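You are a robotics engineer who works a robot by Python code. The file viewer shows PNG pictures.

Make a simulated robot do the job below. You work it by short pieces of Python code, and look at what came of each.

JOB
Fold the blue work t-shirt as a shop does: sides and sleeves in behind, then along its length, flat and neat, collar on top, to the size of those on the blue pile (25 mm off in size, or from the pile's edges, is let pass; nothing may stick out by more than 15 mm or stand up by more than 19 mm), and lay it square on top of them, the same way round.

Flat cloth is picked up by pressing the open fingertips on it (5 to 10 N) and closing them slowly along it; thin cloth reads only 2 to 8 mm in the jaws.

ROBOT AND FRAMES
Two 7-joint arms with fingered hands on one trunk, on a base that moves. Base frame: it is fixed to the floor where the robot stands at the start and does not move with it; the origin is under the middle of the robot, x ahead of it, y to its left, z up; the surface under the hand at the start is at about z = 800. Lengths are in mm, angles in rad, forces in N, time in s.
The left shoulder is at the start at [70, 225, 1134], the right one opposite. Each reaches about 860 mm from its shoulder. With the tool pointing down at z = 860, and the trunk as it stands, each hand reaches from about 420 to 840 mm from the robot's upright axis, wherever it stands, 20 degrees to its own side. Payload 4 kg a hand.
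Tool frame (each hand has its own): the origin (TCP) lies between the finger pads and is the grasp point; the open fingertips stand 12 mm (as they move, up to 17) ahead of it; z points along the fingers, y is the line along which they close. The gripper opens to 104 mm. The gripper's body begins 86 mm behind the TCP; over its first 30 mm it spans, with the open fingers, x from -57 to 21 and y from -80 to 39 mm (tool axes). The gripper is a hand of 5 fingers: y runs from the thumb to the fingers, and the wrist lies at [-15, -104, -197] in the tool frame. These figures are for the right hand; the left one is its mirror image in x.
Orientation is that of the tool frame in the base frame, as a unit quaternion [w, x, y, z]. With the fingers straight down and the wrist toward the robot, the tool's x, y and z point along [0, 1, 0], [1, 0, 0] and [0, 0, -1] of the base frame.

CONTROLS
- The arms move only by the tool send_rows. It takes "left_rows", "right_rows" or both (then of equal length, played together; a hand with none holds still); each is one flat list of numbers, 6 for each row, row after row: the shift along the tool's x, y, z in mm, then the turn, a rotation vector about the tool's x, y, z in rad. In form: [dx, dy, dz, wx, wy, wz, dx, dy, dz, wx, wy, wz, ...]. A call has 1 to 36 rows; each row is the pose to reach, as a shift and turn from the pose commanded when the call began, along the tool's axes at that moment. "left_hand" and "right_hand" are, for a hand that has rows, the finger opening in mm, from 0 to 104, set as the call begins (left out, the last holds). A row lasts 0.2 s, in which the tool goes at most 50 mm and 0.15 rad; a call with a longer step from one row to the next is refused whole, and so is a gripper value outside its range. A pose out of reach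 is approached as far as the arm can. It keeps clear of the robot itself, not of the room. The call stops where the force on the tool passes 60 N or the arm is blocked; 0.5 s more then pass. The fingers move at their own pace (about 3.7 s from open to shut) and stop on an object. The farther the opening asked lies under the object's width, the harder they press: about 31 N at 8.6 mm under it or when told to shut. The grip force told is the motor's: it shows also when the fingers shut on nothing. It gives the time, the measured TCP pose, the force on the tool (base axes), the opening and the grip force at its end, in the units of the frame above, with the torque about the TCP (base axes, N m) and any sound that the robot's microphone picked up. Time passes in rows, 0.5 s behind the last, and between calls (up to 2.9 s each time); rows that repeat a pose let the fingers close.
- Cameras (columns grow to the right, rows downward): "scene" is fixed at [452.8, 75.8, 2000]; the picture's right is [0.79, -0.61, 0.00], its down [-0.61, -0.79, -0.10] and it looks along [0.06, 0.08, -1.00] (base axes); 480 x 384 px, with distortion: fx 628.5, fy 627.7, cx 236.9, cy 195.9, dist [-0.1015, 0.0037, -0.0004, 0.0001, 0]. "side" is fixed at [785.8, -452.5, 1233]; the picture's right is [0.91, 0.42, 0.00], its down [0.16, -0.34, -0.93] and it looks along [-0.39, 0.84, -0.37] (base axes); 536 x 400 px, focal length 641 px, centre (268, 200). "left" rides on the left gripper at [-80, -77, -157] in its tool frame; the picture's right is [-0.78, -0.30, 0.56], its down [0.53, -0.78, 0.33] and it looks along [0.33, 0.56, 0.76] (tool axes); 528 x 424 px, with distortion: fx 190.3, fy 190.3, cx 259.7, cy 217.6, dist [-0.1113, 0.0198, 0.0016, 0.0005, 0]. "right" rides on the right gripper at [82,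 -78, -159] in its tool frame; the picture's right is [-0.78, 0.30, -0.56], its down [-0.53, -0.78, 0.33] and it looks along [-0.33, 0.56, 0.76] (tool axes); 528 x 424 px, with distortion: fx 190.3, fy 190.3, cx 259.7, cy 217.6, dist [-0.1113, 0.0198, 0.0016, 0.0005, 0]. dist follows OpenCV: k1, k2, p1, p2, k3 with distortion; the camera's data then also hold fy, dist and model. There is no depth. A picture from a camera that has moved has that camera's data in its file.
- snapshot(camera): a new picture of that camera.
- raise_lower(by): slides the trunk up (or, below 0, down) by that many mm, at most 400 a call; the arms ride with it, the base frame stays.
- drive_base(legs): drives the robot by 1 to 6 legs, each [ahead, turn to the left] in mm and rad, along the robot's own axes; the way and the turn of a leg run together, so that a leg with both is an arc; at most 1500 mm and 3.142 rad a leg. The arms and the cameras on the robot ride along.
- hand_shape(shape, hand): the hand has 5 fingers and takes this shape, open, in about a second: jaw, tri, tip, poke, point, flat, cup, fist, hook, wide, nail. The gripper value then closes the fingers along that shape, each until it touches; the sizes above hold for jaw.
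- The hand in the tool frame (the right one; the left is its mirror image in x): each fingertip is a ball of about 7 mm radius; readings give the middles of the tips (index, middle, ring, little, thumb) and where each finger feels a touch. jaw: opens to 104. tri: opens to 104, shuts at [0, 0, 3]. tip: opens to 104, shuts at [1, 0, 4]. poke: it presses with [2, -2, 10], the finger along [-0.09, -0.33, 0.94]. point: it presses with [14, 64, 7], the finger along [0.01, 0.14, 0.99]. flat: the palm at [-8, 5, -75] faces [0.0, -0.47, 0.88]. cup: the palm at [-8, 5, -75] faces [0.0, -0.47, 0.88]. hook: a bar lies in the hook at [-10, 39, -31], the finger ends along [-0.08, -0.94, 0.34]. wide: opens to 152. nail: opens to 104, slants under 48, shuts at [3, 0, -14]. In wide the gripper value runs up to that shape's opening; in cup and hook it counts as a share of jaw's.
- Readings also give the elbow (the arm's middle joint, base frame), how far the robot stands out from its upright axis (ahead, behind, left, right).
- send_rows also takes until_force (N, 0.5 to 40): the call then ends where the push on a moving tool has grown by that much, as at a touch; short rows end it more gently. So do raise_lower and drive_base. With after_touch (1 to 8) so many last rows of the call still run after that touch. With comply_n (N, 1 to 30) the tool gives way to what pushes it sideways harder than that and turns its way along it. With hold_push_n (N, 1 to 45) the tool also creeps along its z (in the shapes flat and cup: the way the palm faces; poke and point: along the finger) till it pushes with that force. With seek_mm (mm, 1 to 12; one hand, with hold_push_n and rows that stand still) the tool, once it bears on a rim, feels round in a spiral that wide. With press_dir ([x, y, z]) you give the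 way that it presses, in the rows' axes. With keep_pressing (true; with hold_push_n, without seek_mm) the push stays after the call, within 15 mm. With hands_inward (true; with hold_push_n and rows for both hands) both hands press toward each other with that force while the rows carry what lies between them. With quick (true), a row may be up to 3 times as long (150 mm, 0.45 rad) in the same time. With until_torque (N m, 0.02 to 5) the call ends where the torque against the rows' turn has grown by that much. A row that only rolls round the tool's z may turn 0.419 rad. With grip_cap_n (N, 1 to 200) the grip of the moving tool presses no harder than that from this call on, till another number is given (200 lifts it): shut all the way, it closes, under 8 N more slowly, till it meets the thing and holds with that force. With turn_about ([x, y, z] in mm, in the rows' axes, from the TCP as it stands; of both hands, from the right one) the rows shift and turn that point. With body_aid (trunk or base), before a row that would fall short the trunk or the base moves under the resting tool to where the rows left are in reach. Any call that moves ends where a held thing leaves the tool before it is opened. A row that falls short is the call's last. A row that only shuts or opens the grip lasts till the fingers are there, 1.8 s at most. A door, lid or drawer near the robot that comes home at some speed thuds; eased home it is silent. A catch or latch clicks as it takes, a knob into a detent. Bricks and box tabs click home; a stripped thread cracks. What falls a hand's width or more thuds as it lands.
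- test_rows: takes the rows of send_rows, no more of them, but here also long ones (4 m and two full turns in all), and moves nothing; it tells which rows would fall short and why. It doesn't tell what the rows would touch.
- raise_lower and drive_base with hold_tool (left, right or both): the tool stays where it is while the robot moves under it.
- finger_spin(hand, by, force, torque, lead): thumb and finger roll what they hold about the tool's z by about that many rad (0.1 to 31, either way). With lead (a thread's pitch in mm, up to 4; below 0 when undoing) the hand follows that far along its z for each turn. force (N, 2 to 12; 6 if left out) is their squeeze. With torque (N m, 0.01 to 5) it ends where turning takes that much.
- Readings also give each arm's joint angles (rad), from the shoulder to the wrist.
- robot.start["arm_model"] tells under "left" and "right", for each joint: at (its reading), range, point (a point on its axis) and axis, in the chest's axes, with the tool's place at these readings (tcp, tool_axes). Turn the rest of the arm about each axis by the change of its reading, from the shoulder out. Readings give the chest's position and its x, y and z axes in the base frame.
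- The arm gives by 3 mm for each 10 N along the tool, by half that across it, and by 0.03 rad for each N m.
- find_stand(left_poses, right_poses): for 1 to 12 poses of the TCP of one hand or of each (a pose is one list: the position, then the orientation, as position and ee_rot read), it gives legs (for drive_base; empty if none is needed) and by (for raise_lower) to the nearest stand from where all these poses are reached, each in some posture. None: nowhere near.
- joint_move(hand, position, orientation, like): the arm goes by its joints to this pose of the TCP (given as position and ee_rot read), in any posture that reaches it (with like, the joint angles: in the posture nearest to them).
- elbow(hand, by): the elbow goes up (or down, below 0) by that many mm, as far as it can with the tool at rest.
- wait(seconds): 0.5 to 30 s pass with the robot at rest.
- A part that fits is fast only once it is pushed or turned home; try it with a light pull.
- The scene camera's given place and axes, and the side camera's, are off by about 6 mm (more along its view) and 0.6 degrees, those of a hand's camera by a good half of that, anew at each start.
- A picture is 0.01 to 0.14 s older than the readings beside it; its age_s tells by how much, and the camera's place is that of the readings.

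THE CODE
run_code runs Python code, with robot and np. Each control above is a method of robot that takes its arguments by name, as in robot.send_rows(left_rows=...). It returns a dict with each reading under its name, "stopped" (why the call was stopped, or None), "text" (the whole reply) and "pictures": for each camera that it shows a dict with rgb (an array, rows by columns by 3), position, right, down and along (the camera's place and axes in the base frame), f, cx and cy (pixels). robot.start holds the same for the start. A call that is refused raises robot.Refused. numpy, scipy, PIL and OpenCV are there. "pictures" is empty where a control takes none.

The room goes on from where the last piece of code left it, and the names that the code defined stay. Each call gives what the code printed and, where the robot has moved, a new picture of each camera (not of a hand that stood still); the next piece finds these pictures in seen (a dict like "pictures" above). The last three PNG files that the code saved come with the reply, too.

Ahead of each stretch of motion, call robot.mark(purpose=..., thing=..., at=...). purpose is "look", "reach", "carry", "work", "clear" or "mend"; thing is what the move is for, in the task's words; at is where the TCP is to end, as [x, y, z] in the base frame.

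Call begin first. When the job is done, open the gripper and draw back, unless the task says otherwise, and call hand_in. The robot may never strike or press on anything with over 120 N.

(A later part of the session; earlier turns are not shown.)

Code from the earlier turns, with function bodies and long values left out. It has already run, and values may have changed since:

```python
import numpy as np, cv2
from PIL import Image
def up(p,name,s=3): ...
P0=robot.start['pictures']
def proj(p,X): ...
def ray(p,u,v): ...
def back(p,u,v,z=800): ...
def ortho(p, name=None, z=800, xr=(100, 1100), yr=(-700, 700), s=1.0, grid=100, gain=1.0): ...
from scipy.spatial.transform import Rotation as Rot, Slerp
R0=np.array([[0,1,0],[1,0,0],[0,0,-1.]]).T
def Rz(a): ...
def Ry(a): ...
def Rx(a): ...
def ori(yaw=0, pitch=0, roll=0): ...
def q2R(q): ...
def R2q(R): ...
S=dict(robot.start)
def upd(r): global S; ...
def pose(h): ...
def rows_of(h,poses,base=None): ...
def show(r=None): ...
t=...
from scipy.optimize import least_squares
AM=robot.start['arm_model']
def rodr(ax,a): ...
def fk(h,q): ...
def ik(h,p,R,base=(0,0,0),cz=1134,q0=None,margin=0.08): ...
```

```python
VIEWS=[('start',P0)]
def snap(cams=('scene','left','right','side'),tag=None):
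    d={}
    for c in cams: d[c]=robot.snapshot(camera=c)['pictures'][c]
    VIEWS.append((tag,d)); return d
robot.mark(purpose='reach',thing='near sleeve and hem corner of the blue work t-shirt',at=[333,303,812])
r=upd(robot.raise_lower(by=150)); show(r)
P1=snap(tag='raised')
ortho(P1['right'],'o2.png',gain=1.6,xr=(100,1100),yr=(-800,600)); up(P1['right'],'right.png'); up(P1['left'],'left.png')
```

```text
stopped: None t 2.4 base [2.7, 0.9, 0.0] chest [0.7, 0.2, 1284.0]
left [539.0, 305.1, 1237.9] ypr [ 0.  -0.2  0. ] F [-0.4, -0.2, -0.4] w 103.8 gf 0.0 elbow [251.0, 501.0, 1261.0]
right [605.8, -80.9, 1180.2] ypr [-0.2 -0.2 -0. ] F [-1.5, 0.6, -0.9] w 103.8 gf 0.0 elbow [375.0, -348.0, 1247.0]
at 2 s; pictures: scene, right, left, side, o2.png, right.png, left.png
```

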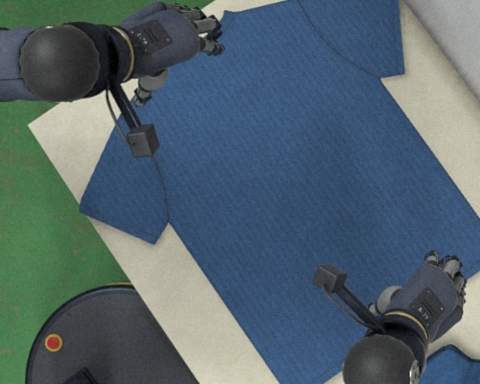

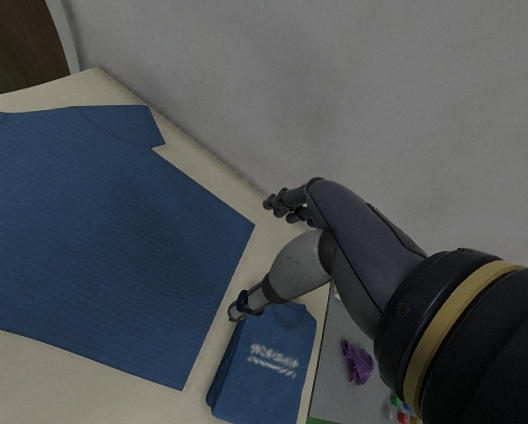

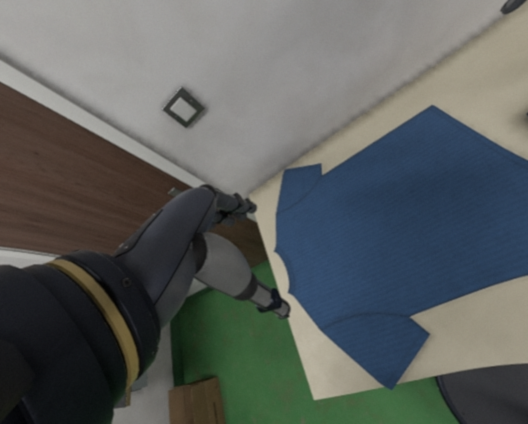

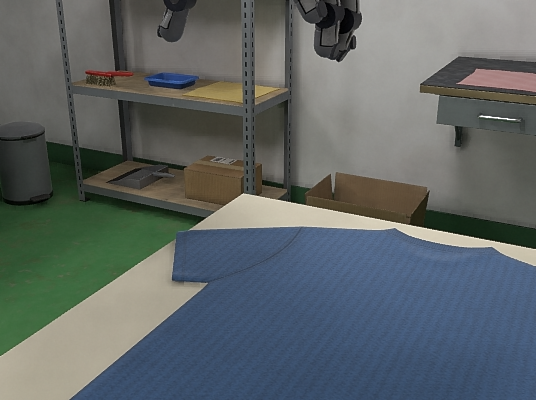

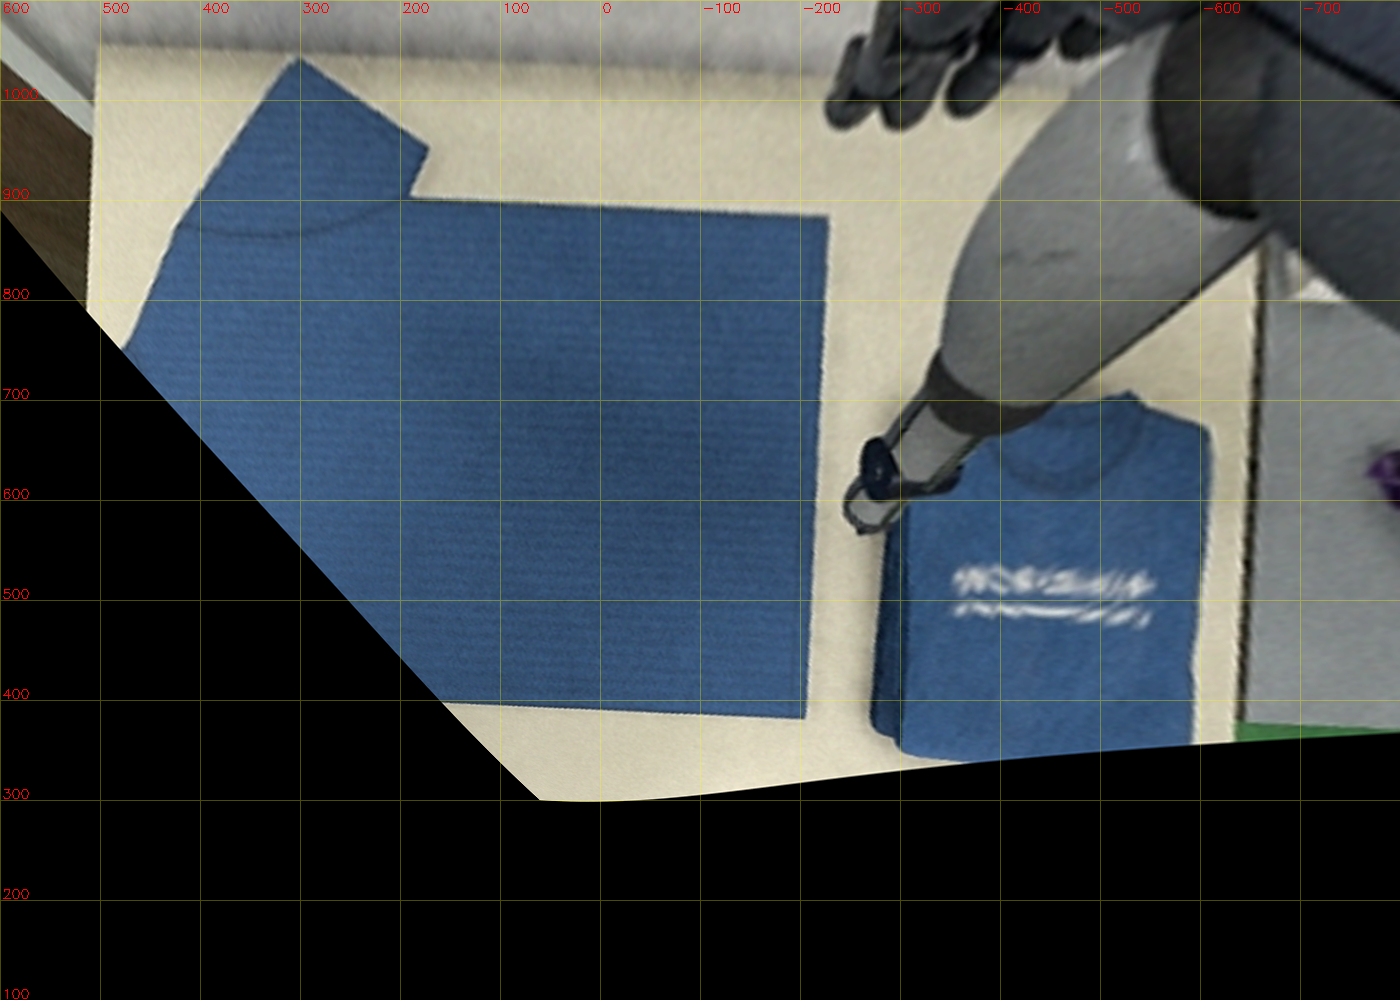

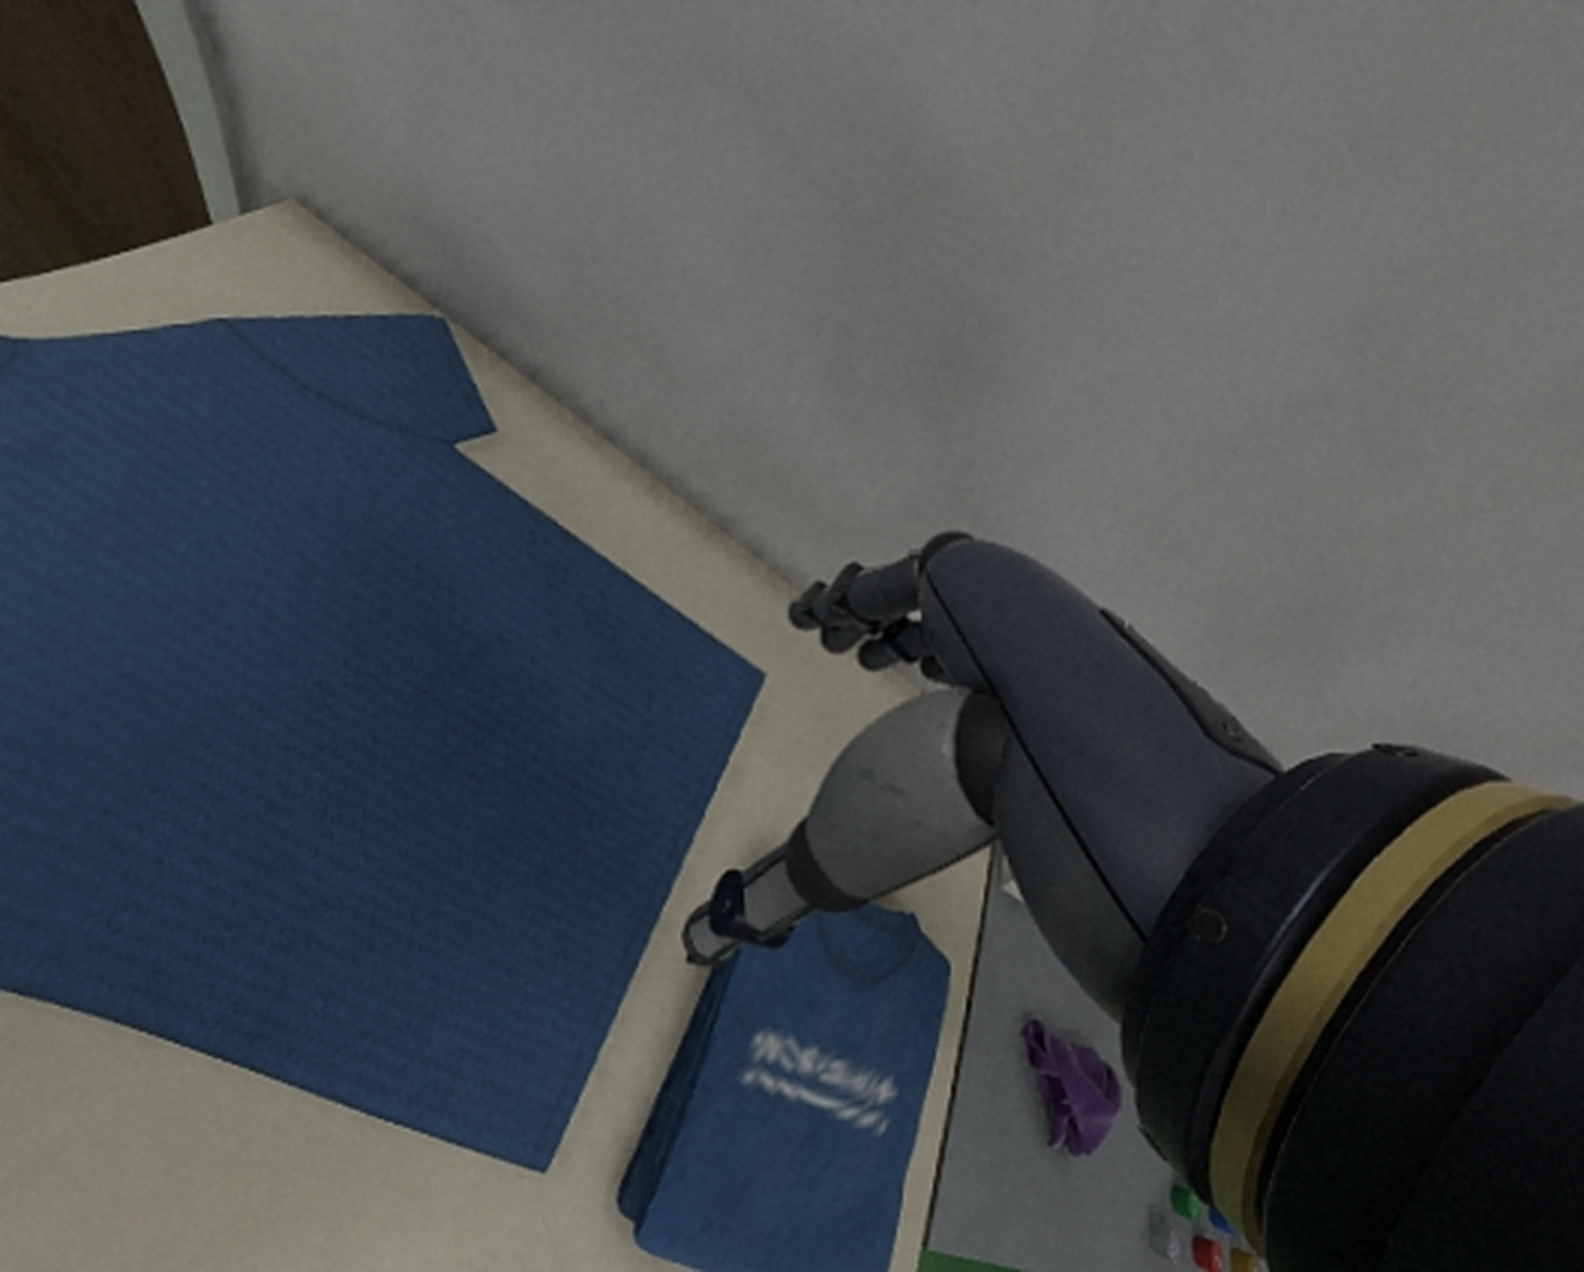

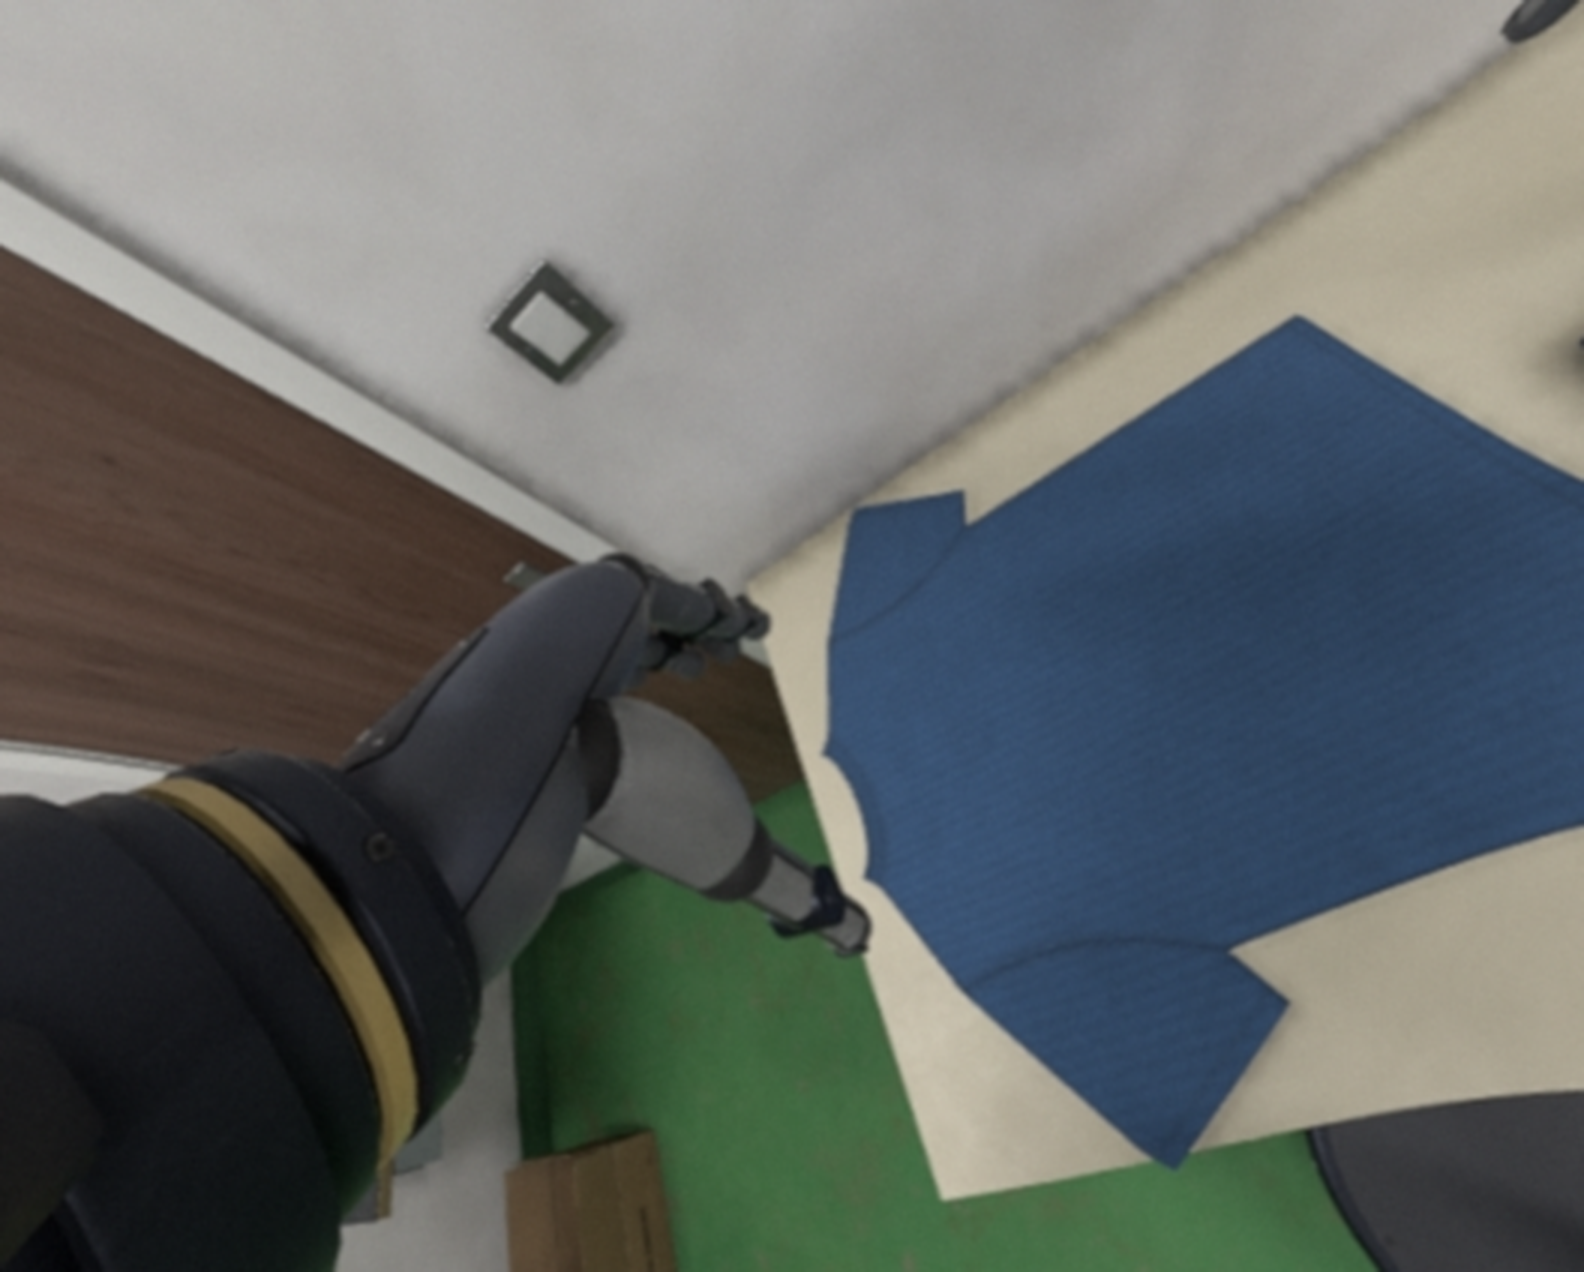

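```python
from scipy.ndimage import map_coordinates, gaussian_filter1d
def edge_fit(p,A,B,z=800,w=22,t0=0.12,t1=0.88,n=25,ret_pts=False):
    A=np.array(A,float);B=np.array(B,float); d=(B-A)/np.linalg.norm(B-A); nn=np.array([-d[1],d[0]])
    g=p['rgb'][...,0].astype(float); pts=[]
    s=np.arange(-w,w+.01,0.25)
    for t in np.linspace(t0,t1,n):
        c=A+(B-A)*t; X=np.c_[c+s[:,None]*nn,np.full(len(s),z)]
        uv=proj(p,X)
        if uv.min()<1 or uv[:,0].max()>g.shape[1]-2 or uv[:,1].max()>g.shape[0]-2: continue
        v=map_coordinates(g,[uv[:,1],uv[:,0]],order=1); dv=np.abs(gaussian_filter1d(v,8,order=1))
        i=np.argmax(dv)
        if 4<i<len(s)-5 and abs(v[0]-v[-1])>30: pts.append(c+s[i]*nn)
    pts=np.array(pts)
    if ret_pts: return pts
    if len(pts)<5: return None
    for _ in range(3):
        m=pts.mean(0); u=np.linalg.svd(pts-m)[2]; res=np.abs((pts-m)@u[1]); k=res<max(1.0,2.0*np.median(res))
        if k.sum()>=4: pts=pts[k]
    m=pts.mean(0); u=np.linalg.svd(pts-m)[2]
    return m,u[0],pts
def inter(l1,l2):
    t=np.linalg.solve(np.c_[l1[1],-l2[1]],l2[0]-l1[0]); return l1[0]+t[0]*l1[1]
V=dict(nh=(381,-206),na=(398,210),nl=(350,193),nt=(272,330),ns=(446,434),nc=(590,466),fc=(755,460),fs=(868,420),ft=(1035,298),fl=(945,170),fa=(896,188),fh=(880,-225))
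E=[('nh','na'),('na','nl'),('nl','nt'),('nt','ns'),('ns','nc'),('fc','fs'),('fs','ft'),('ft','fl'),('fl','fa'),('fa','fh'),('fh','nh')]
OBS=[]
for tag,PP in (('start',P0),('raised',P1)):
    for c in ('scene','left','right','side'):
        if c in('scene','side') and tag=='start': continue
        for e in E:
            short=np.linalg.norm(np.subtract(V[e[0]],V[e[1]]))<70
            l=edge_fit(PP[c],V[e[0]],V[e[1]],w=16 if short else 22,t0=0.3 if short else .12,t1=0.7 if short else .88,n=10 if short else 25)
            if l is not None:
                uv=proj(PP[c],np.c_[l[2],np.full(len(l[2]),800)]); OBS.append((c,PP[c],e,uv))
CAM=['scene','left','right','side']
def corr(p,x):
    B=np.c_[p['right'],p['down'],p['along']]; Bn=B@Rot.from_rotvec(x[3:6]).as_matrix()
    q=dict(p); q['position']=p['position']+B@x[:3]; q['right'],q['down'],q['along']=Bn.T; return q
names=list(V)
RAYS=[np.array([ray(p,*a) for a in uv])@np.c_[p['right'],p['down'],p['along']] for c,p,e,uv in OBS]
sig={'scene':[5,5,9,.008,.008,.008],'side':[5,5,9,.008,.008,.008],'left':[2.5,2.5,4,.004,.004,.004],'right':[2.5,2.5,4,.004,.004,.004]}
def res(x):
    out=[]; z=x[24]; vv=x[25:].reshape(-1,2)
    for (c,p,e,uv),rr in zip(OBS,RAYS):
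        q=corr(p,x[6*CAM.index(c):6*CAM.index(c)+6]); d=rr@np.array([q['right'],q['down'],q['along']])
        X=q['position']+d*((z-q['position'][2])/d[:,2])[:,None]
        a=vv[names.index(e[0])]; b=vv[names.index(e[1])]; n=np.array([-(b-a)[1],(b-a)[0]]); n/=np.linalg.norm(n)
        out+=list((X[:,:2]-a)@n/1.0/np.sqrt(len(uv)/2))
    for i,c in enumerate(CAM): out+=list(x[6*i:6*i+6]/np.array(sig[c]))
    out.append((z-802)/8); out+=list((vv-np.array([V[k] for k in names])).ravel()/20)
    return np.array(out)
sol=least_squares(res,np.r_[np.zeros(24),802,np.array([V[k] for k in names],float).ravel()],loss='soft_l1',x_scale='jac')
x=sol.x; CC={c:x[6*i:6*i+6] for i,c in enumerate(CAM)}
for c in CAM: print(c,np.round(CC[c][:3],1),np.round(np.degrees(CC[c][3:]),2))
print('z',x[24],'cost',sol.cost); VV={k:np.round(v,1) for k,v in zip(names,x[25:].reshape(-1,2))}; print(VV)
def C(PP,c): return corr(PP[c],CC[c])
for zz,nm in((845,'a'),):
    a=ortho(C(P0,'right'),z=zz,xr=(300,760),yr=(-640,-220),s=2,grid=50,gain=1.8); b=ortho(C(P1,'right'),z=zz,xr=(300,760),yr=(-640,-220),s=2,grid=50,gain=1.8)
    Image.fromarray(np.hstack([a,b])).save('pile.png')
```

```text
scene [-0.9 -1.4  3.9] [ 0.28  0.33 -0.61]
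left [-0.5 -0.5 -8. ] [ 0.12 -0.1   0.17]
right [-0.4  0.5  2.6] [-0.14 -0.07 -0.24]
side [0.4 1.3 0.2] [-0.08  0.2  -0.11]
z 802.8057768714492 cost 62.44035959918118
{'nh': array([ 381.3, -206.1]), 'na': array([400.2, 209.7]), 'nl': array([351.1, 191.7]), 'nt': array([269.8, 335.5]), 'ns': array([450.4, 437.6]), 'nc': array([587.1, 477.3]), 'fc': array([756.4, 463.4]), 'fs': array([869.9, 415.6]), 'ft': array([1037.1,  301.4]), 'fl': array([945.1, 166.2]), 'fa': array([896.4, 190. ]), 'fh': array([ 879.2, -228.6])}
at 2 s; pictures: pile.png
```

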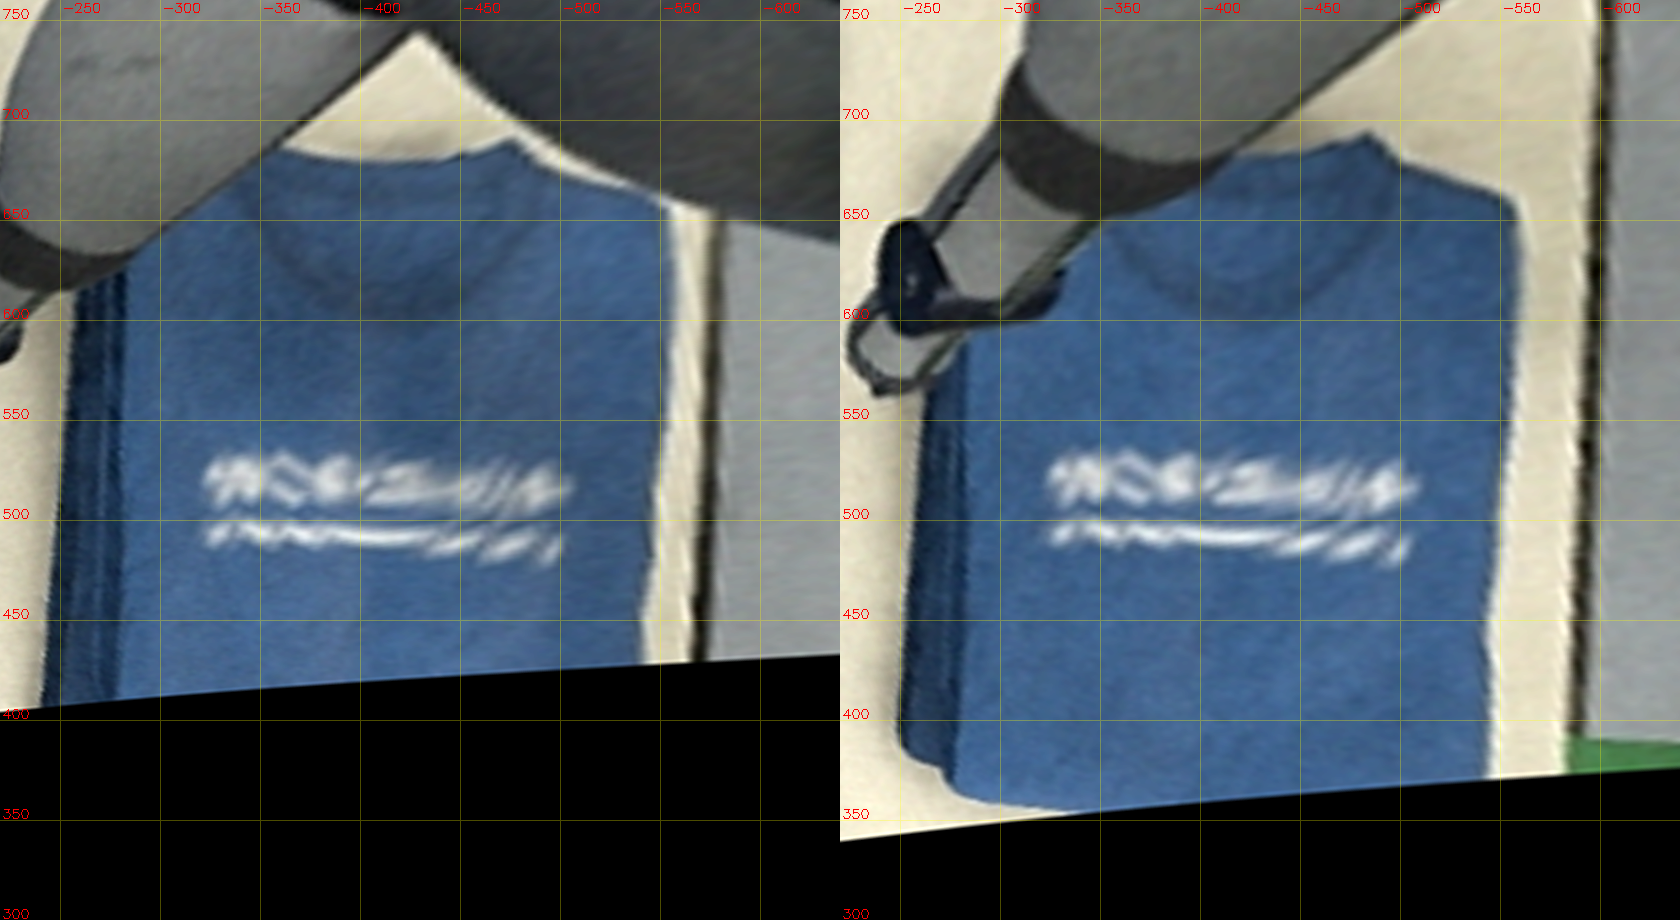

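```python
from scipy.interpolate import CubicSpline, PchipInterpolator
def path(wps,n,ease=True):
    # wps: list of (pos,R) beginning with the start pose; n rows; smooth spline with eased ends
    P=np.array([w[0] for w in wps],float); Rs=Rot.from_matrix(np.array([w[1] for w in wps]))
    seg=np.maximum(np.linalg.norm(np.diff(P,axis=0),axis=1),200*(Rs[:-1].inv()*Rs[1:]).magnitude())+1e-6
    s=np.r_[0,np.cumsum(seg)]; s/=s[-1]
    t=np.arange(1,n+1)/n
    if ease: t=0.5*t+0.5*(t*t*(3-2*t))
    t=np.clip(t,0,1)
    f=PchipInterpolator(s,P,axis=0); sl=Slerp(s,Rs)
    return [(f(a),sl(a).as_matrix()) for a in t]
def maxstep(h,ps):
    p,R=pose(h); a=b=0
    for q,Q in ps:
        a=max(a,np.linalg.norm(q-p)); b=max(b,Rot.from_matrix(R.T@Q).magnitude()); p,R=np.array(q),Q
    return round(a,1),round(b,3)
def send(L=None,Rr=None,test=False,**kw):
    a={}
    if L is not None: a['left_rows']=rows_of('left',L)
    if Rr is not None: a['right_rows']=rows_of('right',Rr)
    if test:
        t=robot.test_rows(**a); print([maxstep(h,x) for h,x in(('left',L),('right',Rr)) if x is not None]); print(t['text']); return t
    r=upd(robot.send_rows(**a,**kw)); show(r); return r
L=path([pose('left'),((390,300,980),ori(22)),((337,298,850),ori(29.5))],14)
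Rr=path([pose('right'),((460,-160,980),ori(-2)),((422,-176,850),ori(-2.5))],14)
t=send(L,Rr,test=True)
```

```text
[(np.float64(38.9), 0.05), (np.float64(34.7), 0.004)]
every row is in reach
left fingertips at the last pose, as now bent (base frame): [[391.0, 321.0, 848.0], [383.0, 336.0, 847.0], [376.0, 351.0, 851.0], [366.0, 363.0, 870.0], [286.0, 269.0, 849.0]]
right fingertips at the last pose, as now bent (base frame): [[480.0, -173.0, 848.0], [481.0, -190.0, 847.0], [480.0, -207.0, 851.0], [477.0, -222.0, 870.0], [363.0, -174.0, 849.0]]
at 2 s; pictures: scene, side
```

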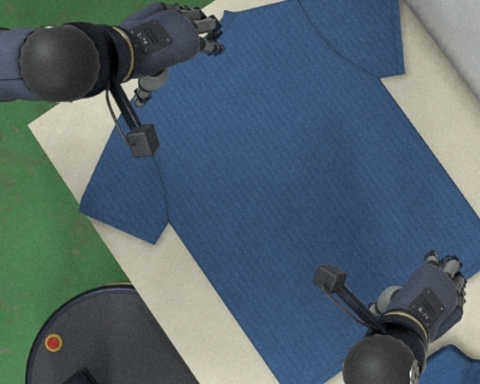

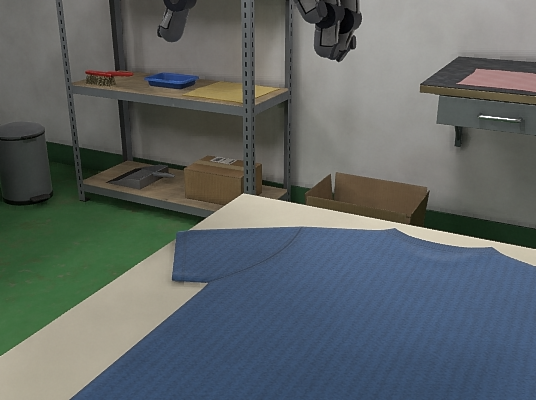

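```python
robot.mark(purpose='reach',thing='near sleeve and hem corner of the blue work t-shirt',at=[337,298,812])
r=send(L[:7],Rr[:7],left_hand=50,right_hand=50)
P2=snap(tag='way')
r=send(L[7:],Rr[7:])
P3=snap(tag='pre')
print(r['left_fingertips'],r['right_fingertips'])
a=ortho(C(P2,'right'),z=839,xr=(300,760),yr=(-640,-220),s=2,grid=50,gain=1.8); b=ortho(C(P3,'right'),z=839,xr=(300,760),yr=(-640,-220),s=2,grid=50,gain=1.8)
Image.fromarray(np.hstack([a,b])).save('pile.png'); up(P3['left'],'left.png'); up(P3['scene'],'scene.png')
```

```text
stopped: None t 4.3 base [2.7, 0.9, 0.0] chest [0.8, 0.4, 1284.1]
left [425.2, 300.3, 1050.4] ypr [15.9  0.4 -0.1] F [0.0, -0.9, 0.6] w 49.6 gf 0.0 elbow [145.0, 543.0, 1234.0]
right [485.4, -147.5, 1032.8] ypr [-1.1  0.3  0. ] F [-1.9, -0.8, -0.3] w 50.2 gf 0.1 elbow [283.0, -450.0, 1168.0]
stopped: None t 6.2 base [2.7, 0.9, 0.0] chest [0.1, 0.1, 1284.1]
left [335.5, 297.9, 851.1] ypr [29.9 -0.4 -0.1] F [1.4, 0.1, -0.7] w 49.6 gf 0.0 elbow [126.0, 527.0, 1161.0]
right [420.4, -176.3, 850.6] ypr [-2.8 -0.2 -0. ] F [-0.3, -1.5, 0.3] w 50.2 gf 0.0 elbow [205.0, -470.0, 1108.0]
[[-6.2, 31.8, 4.3], [11.3, 32.1, 4.0], [26.9, 33.8, 0.3], [42.5, 35.0, -11.7], [-0.3, -32.8, 2.8]] [[6.0, 32.7, 4.4], [-10.4, 32.0, 3.9], [-26.2, 33.3, 0.6], [-41.8, 34.3, -11.8], [-0.5, -33.2, 3.1]]
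at 6 s; pictures: scene, right, left, side, pile.png, left.png, scene.png
```

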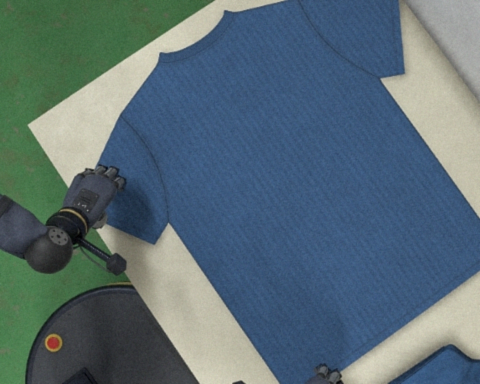

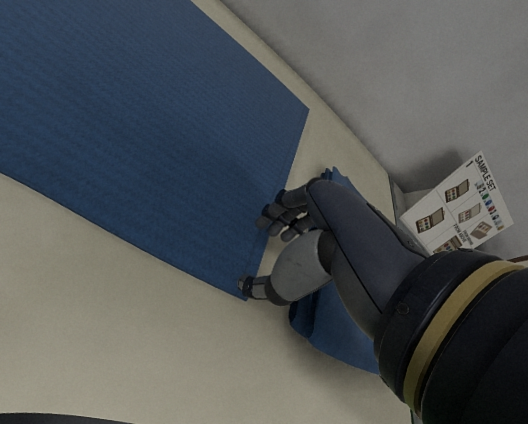

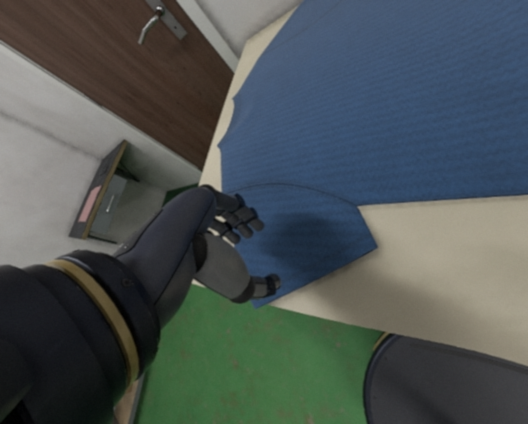

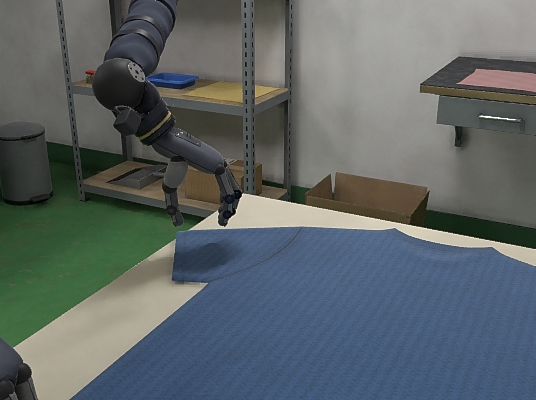

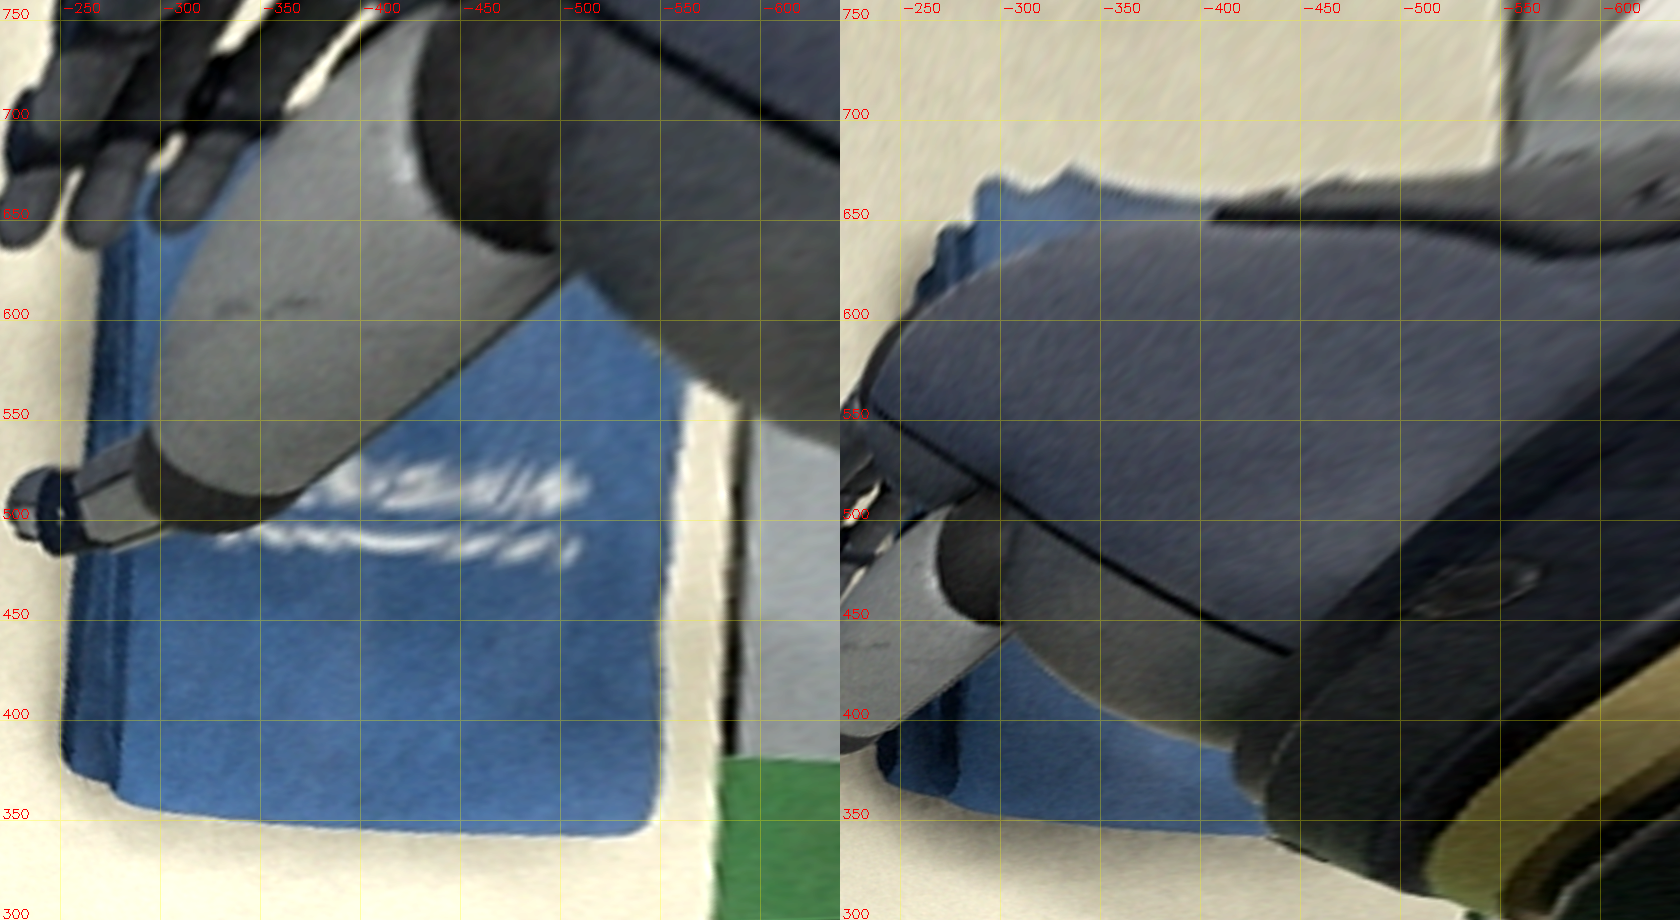

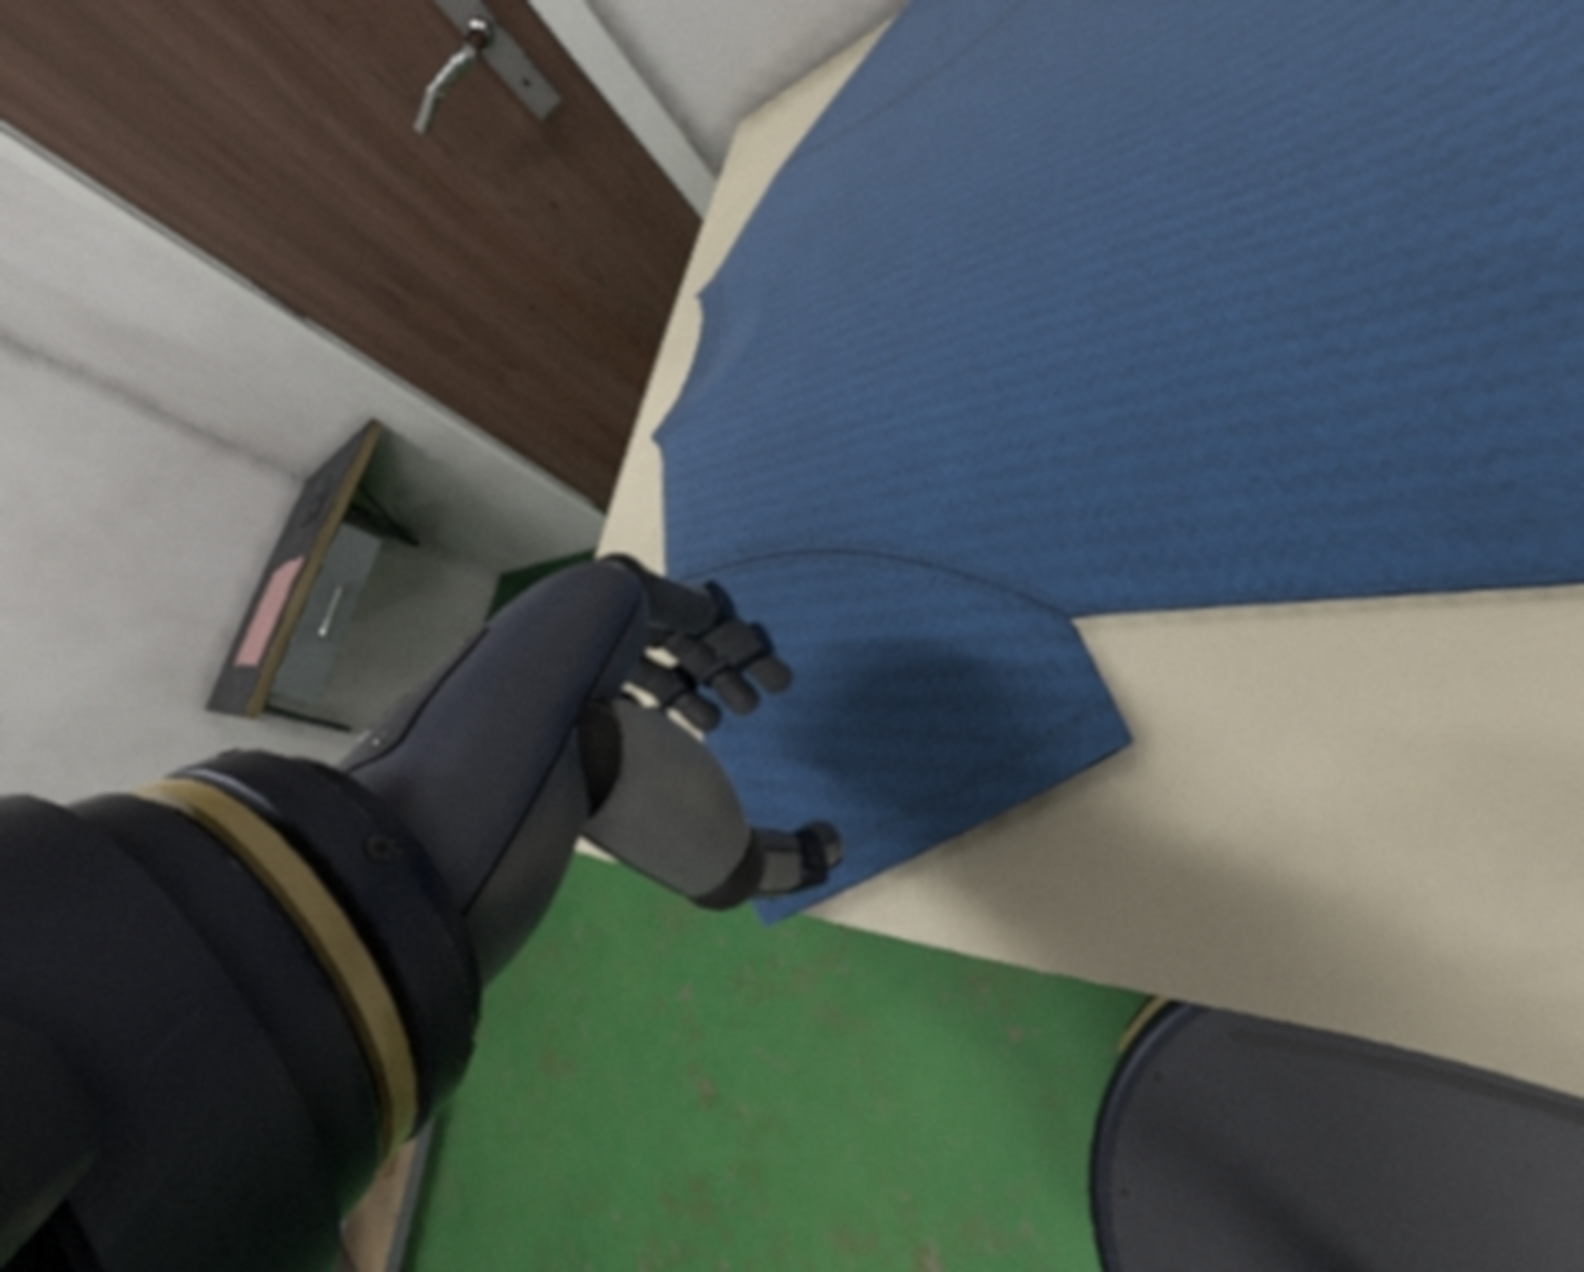

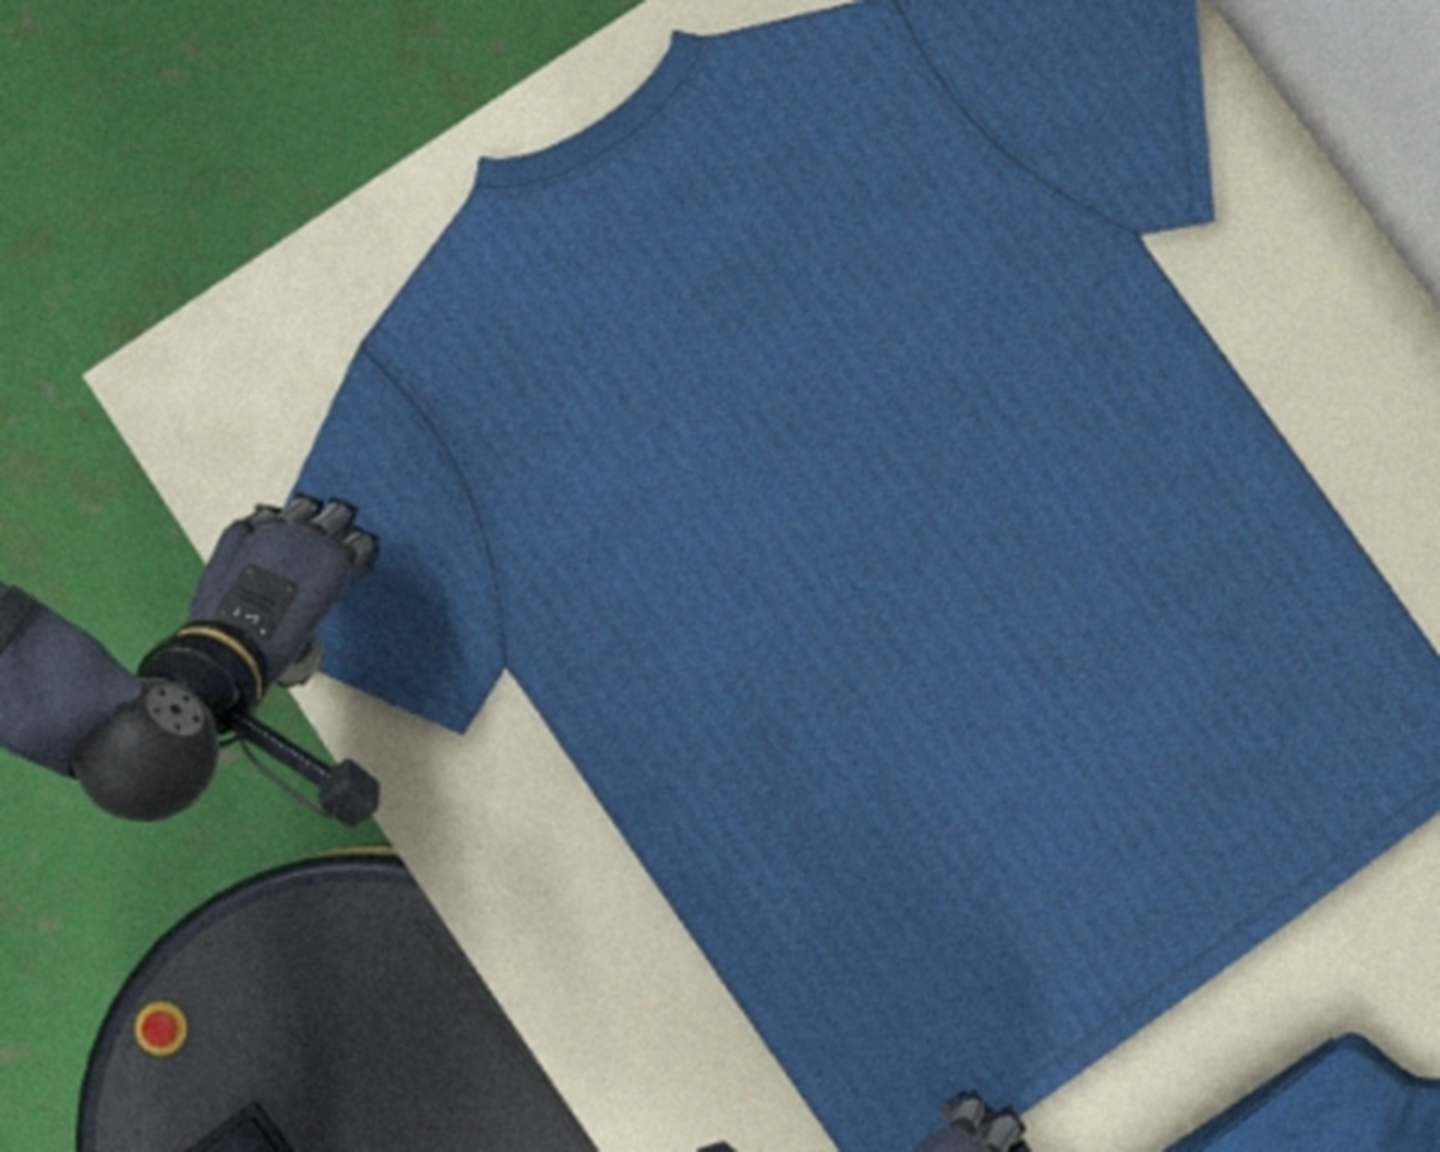

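```python
L=path([pose('left'),((337,298,819),ori(29.5))],3); Rr=path([pose('right'),((422,-176,819),ori(-2.5))],3)
r=send(L,Rr)
r=upd(robot.send_rows(left_rows=[0]*6*5,right_rows=[0]*6*5,hold_push_n=7,keep_pressing=True)); show(r); print(r['text'])
```

```text
stopped: None t 7.3 base [2.7, 0.9, 0.0] chest [0.1, 0.1, 1284.2]
left [336.5, 298.5, 818.6] ypr [29.3  0.2  0.1] F [0.9, -0.3, 0.2] w 49.6 gf 0.1 elbow [127.0, 520.0, 1145.0]
right [422.2, -175.8, 819.1] ypr [-2.8 -0.2 -0. ] F [-1.1, -1.2, -1.5] w 50.2 gf 0.0 elbow [205.0, -463.0, 1099.0]
stopped: None t 8.8 base [2.7, 0.9, 0.0] chest [-1.5, 0.1, 1284.2]
left [336.6, 298.7, 813.5] ypr [29.3  0.2 -0. ] F [0.6, 0.5, 8.9] w 49.9 gf 0.0 elbow [127.0, 518.0, 1142.0]
right [422.8, -175.6, 813.0] ypr [-2.8  0.4  0.1] F [-2.2, -1.5, 8.1] w 49.9 gf 0.0 elbow [203.0, -461.0, 1096.0]
time_s: 8.8
left_position: [336.6, 298.7, 813.5]
left_ee_rot: [0.001, 0.505, 0.863, 0.001]
left_wrist_force: [0.6, 0.5, 8.9]
left_mean force: [0.92, 0.18, 4.25]
left_still pressing with: 7
left_ft_torque: [-0.19, 0.3, 0.25]
left_grip_width: 49.9
left_grip_force: 0.0
left_shape: jaw
left_fingertips: [[-6.2, 31.8, 4.3], [11.3, 32.1, 4.0], [26.9, 33.8, 0.3], [42.5, 35.0, -11.7], [-0.3, -32.8, 2.8]]
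left_joint angles: [0.351, 1.148, -1.34, 2.21, -0.051, -1.349, 1.918]
left_elbow: [127.0, 518.0, 1142.0]
right_position: [422.8, -175.6, 813.0]
right_ee_rot: [0.002, 0.724, 0.69, 0.003]
right_wrist_force: [-2.2, -1.5, 8.1]
right_mean force: [-1.83, -1.53, 4.32]
right_still pressing with: 7
right_ft_torque: [0.3, -0.65, 0.14]
right_grip_width: 49.9
right_grip_force: 0.0
right_shape: jaw
right_fingertips: [[6.0, 32.7, 4.4], [-10.4, 32.0, 3.9], [-26.2, 33.3, 0.6], [-41.8, 34.3, -11.8], [-0.5, -33.2, 3.1]]
right_joint angles: [0.6, 0.857, -1.412, 2.03, 0.072, -1.203, 1.478]
right_elbow: [203.0, -461.0, 1096.0]
left joints allow a turn about the tool's z of: [1.222, -1.396]
right joints allow a turn about the tool's z of: [1.745, -1.222]
trunk travel left (down, up): [-779.0, 161.0]
robot x, y, heading: [2.7, 0.9, 0.0]
stands out: [490.0, 270.0, 590.0, 530.0]
chest position: [-1.5, 0.1, 1284.2]
chest axes: [[1.0, 0.0, 0.0013], [0.0, 1.0, 0.0], [-0.0013, 0.0, 1.0]]
at 9 s; pictures: scene, right, left, side
```

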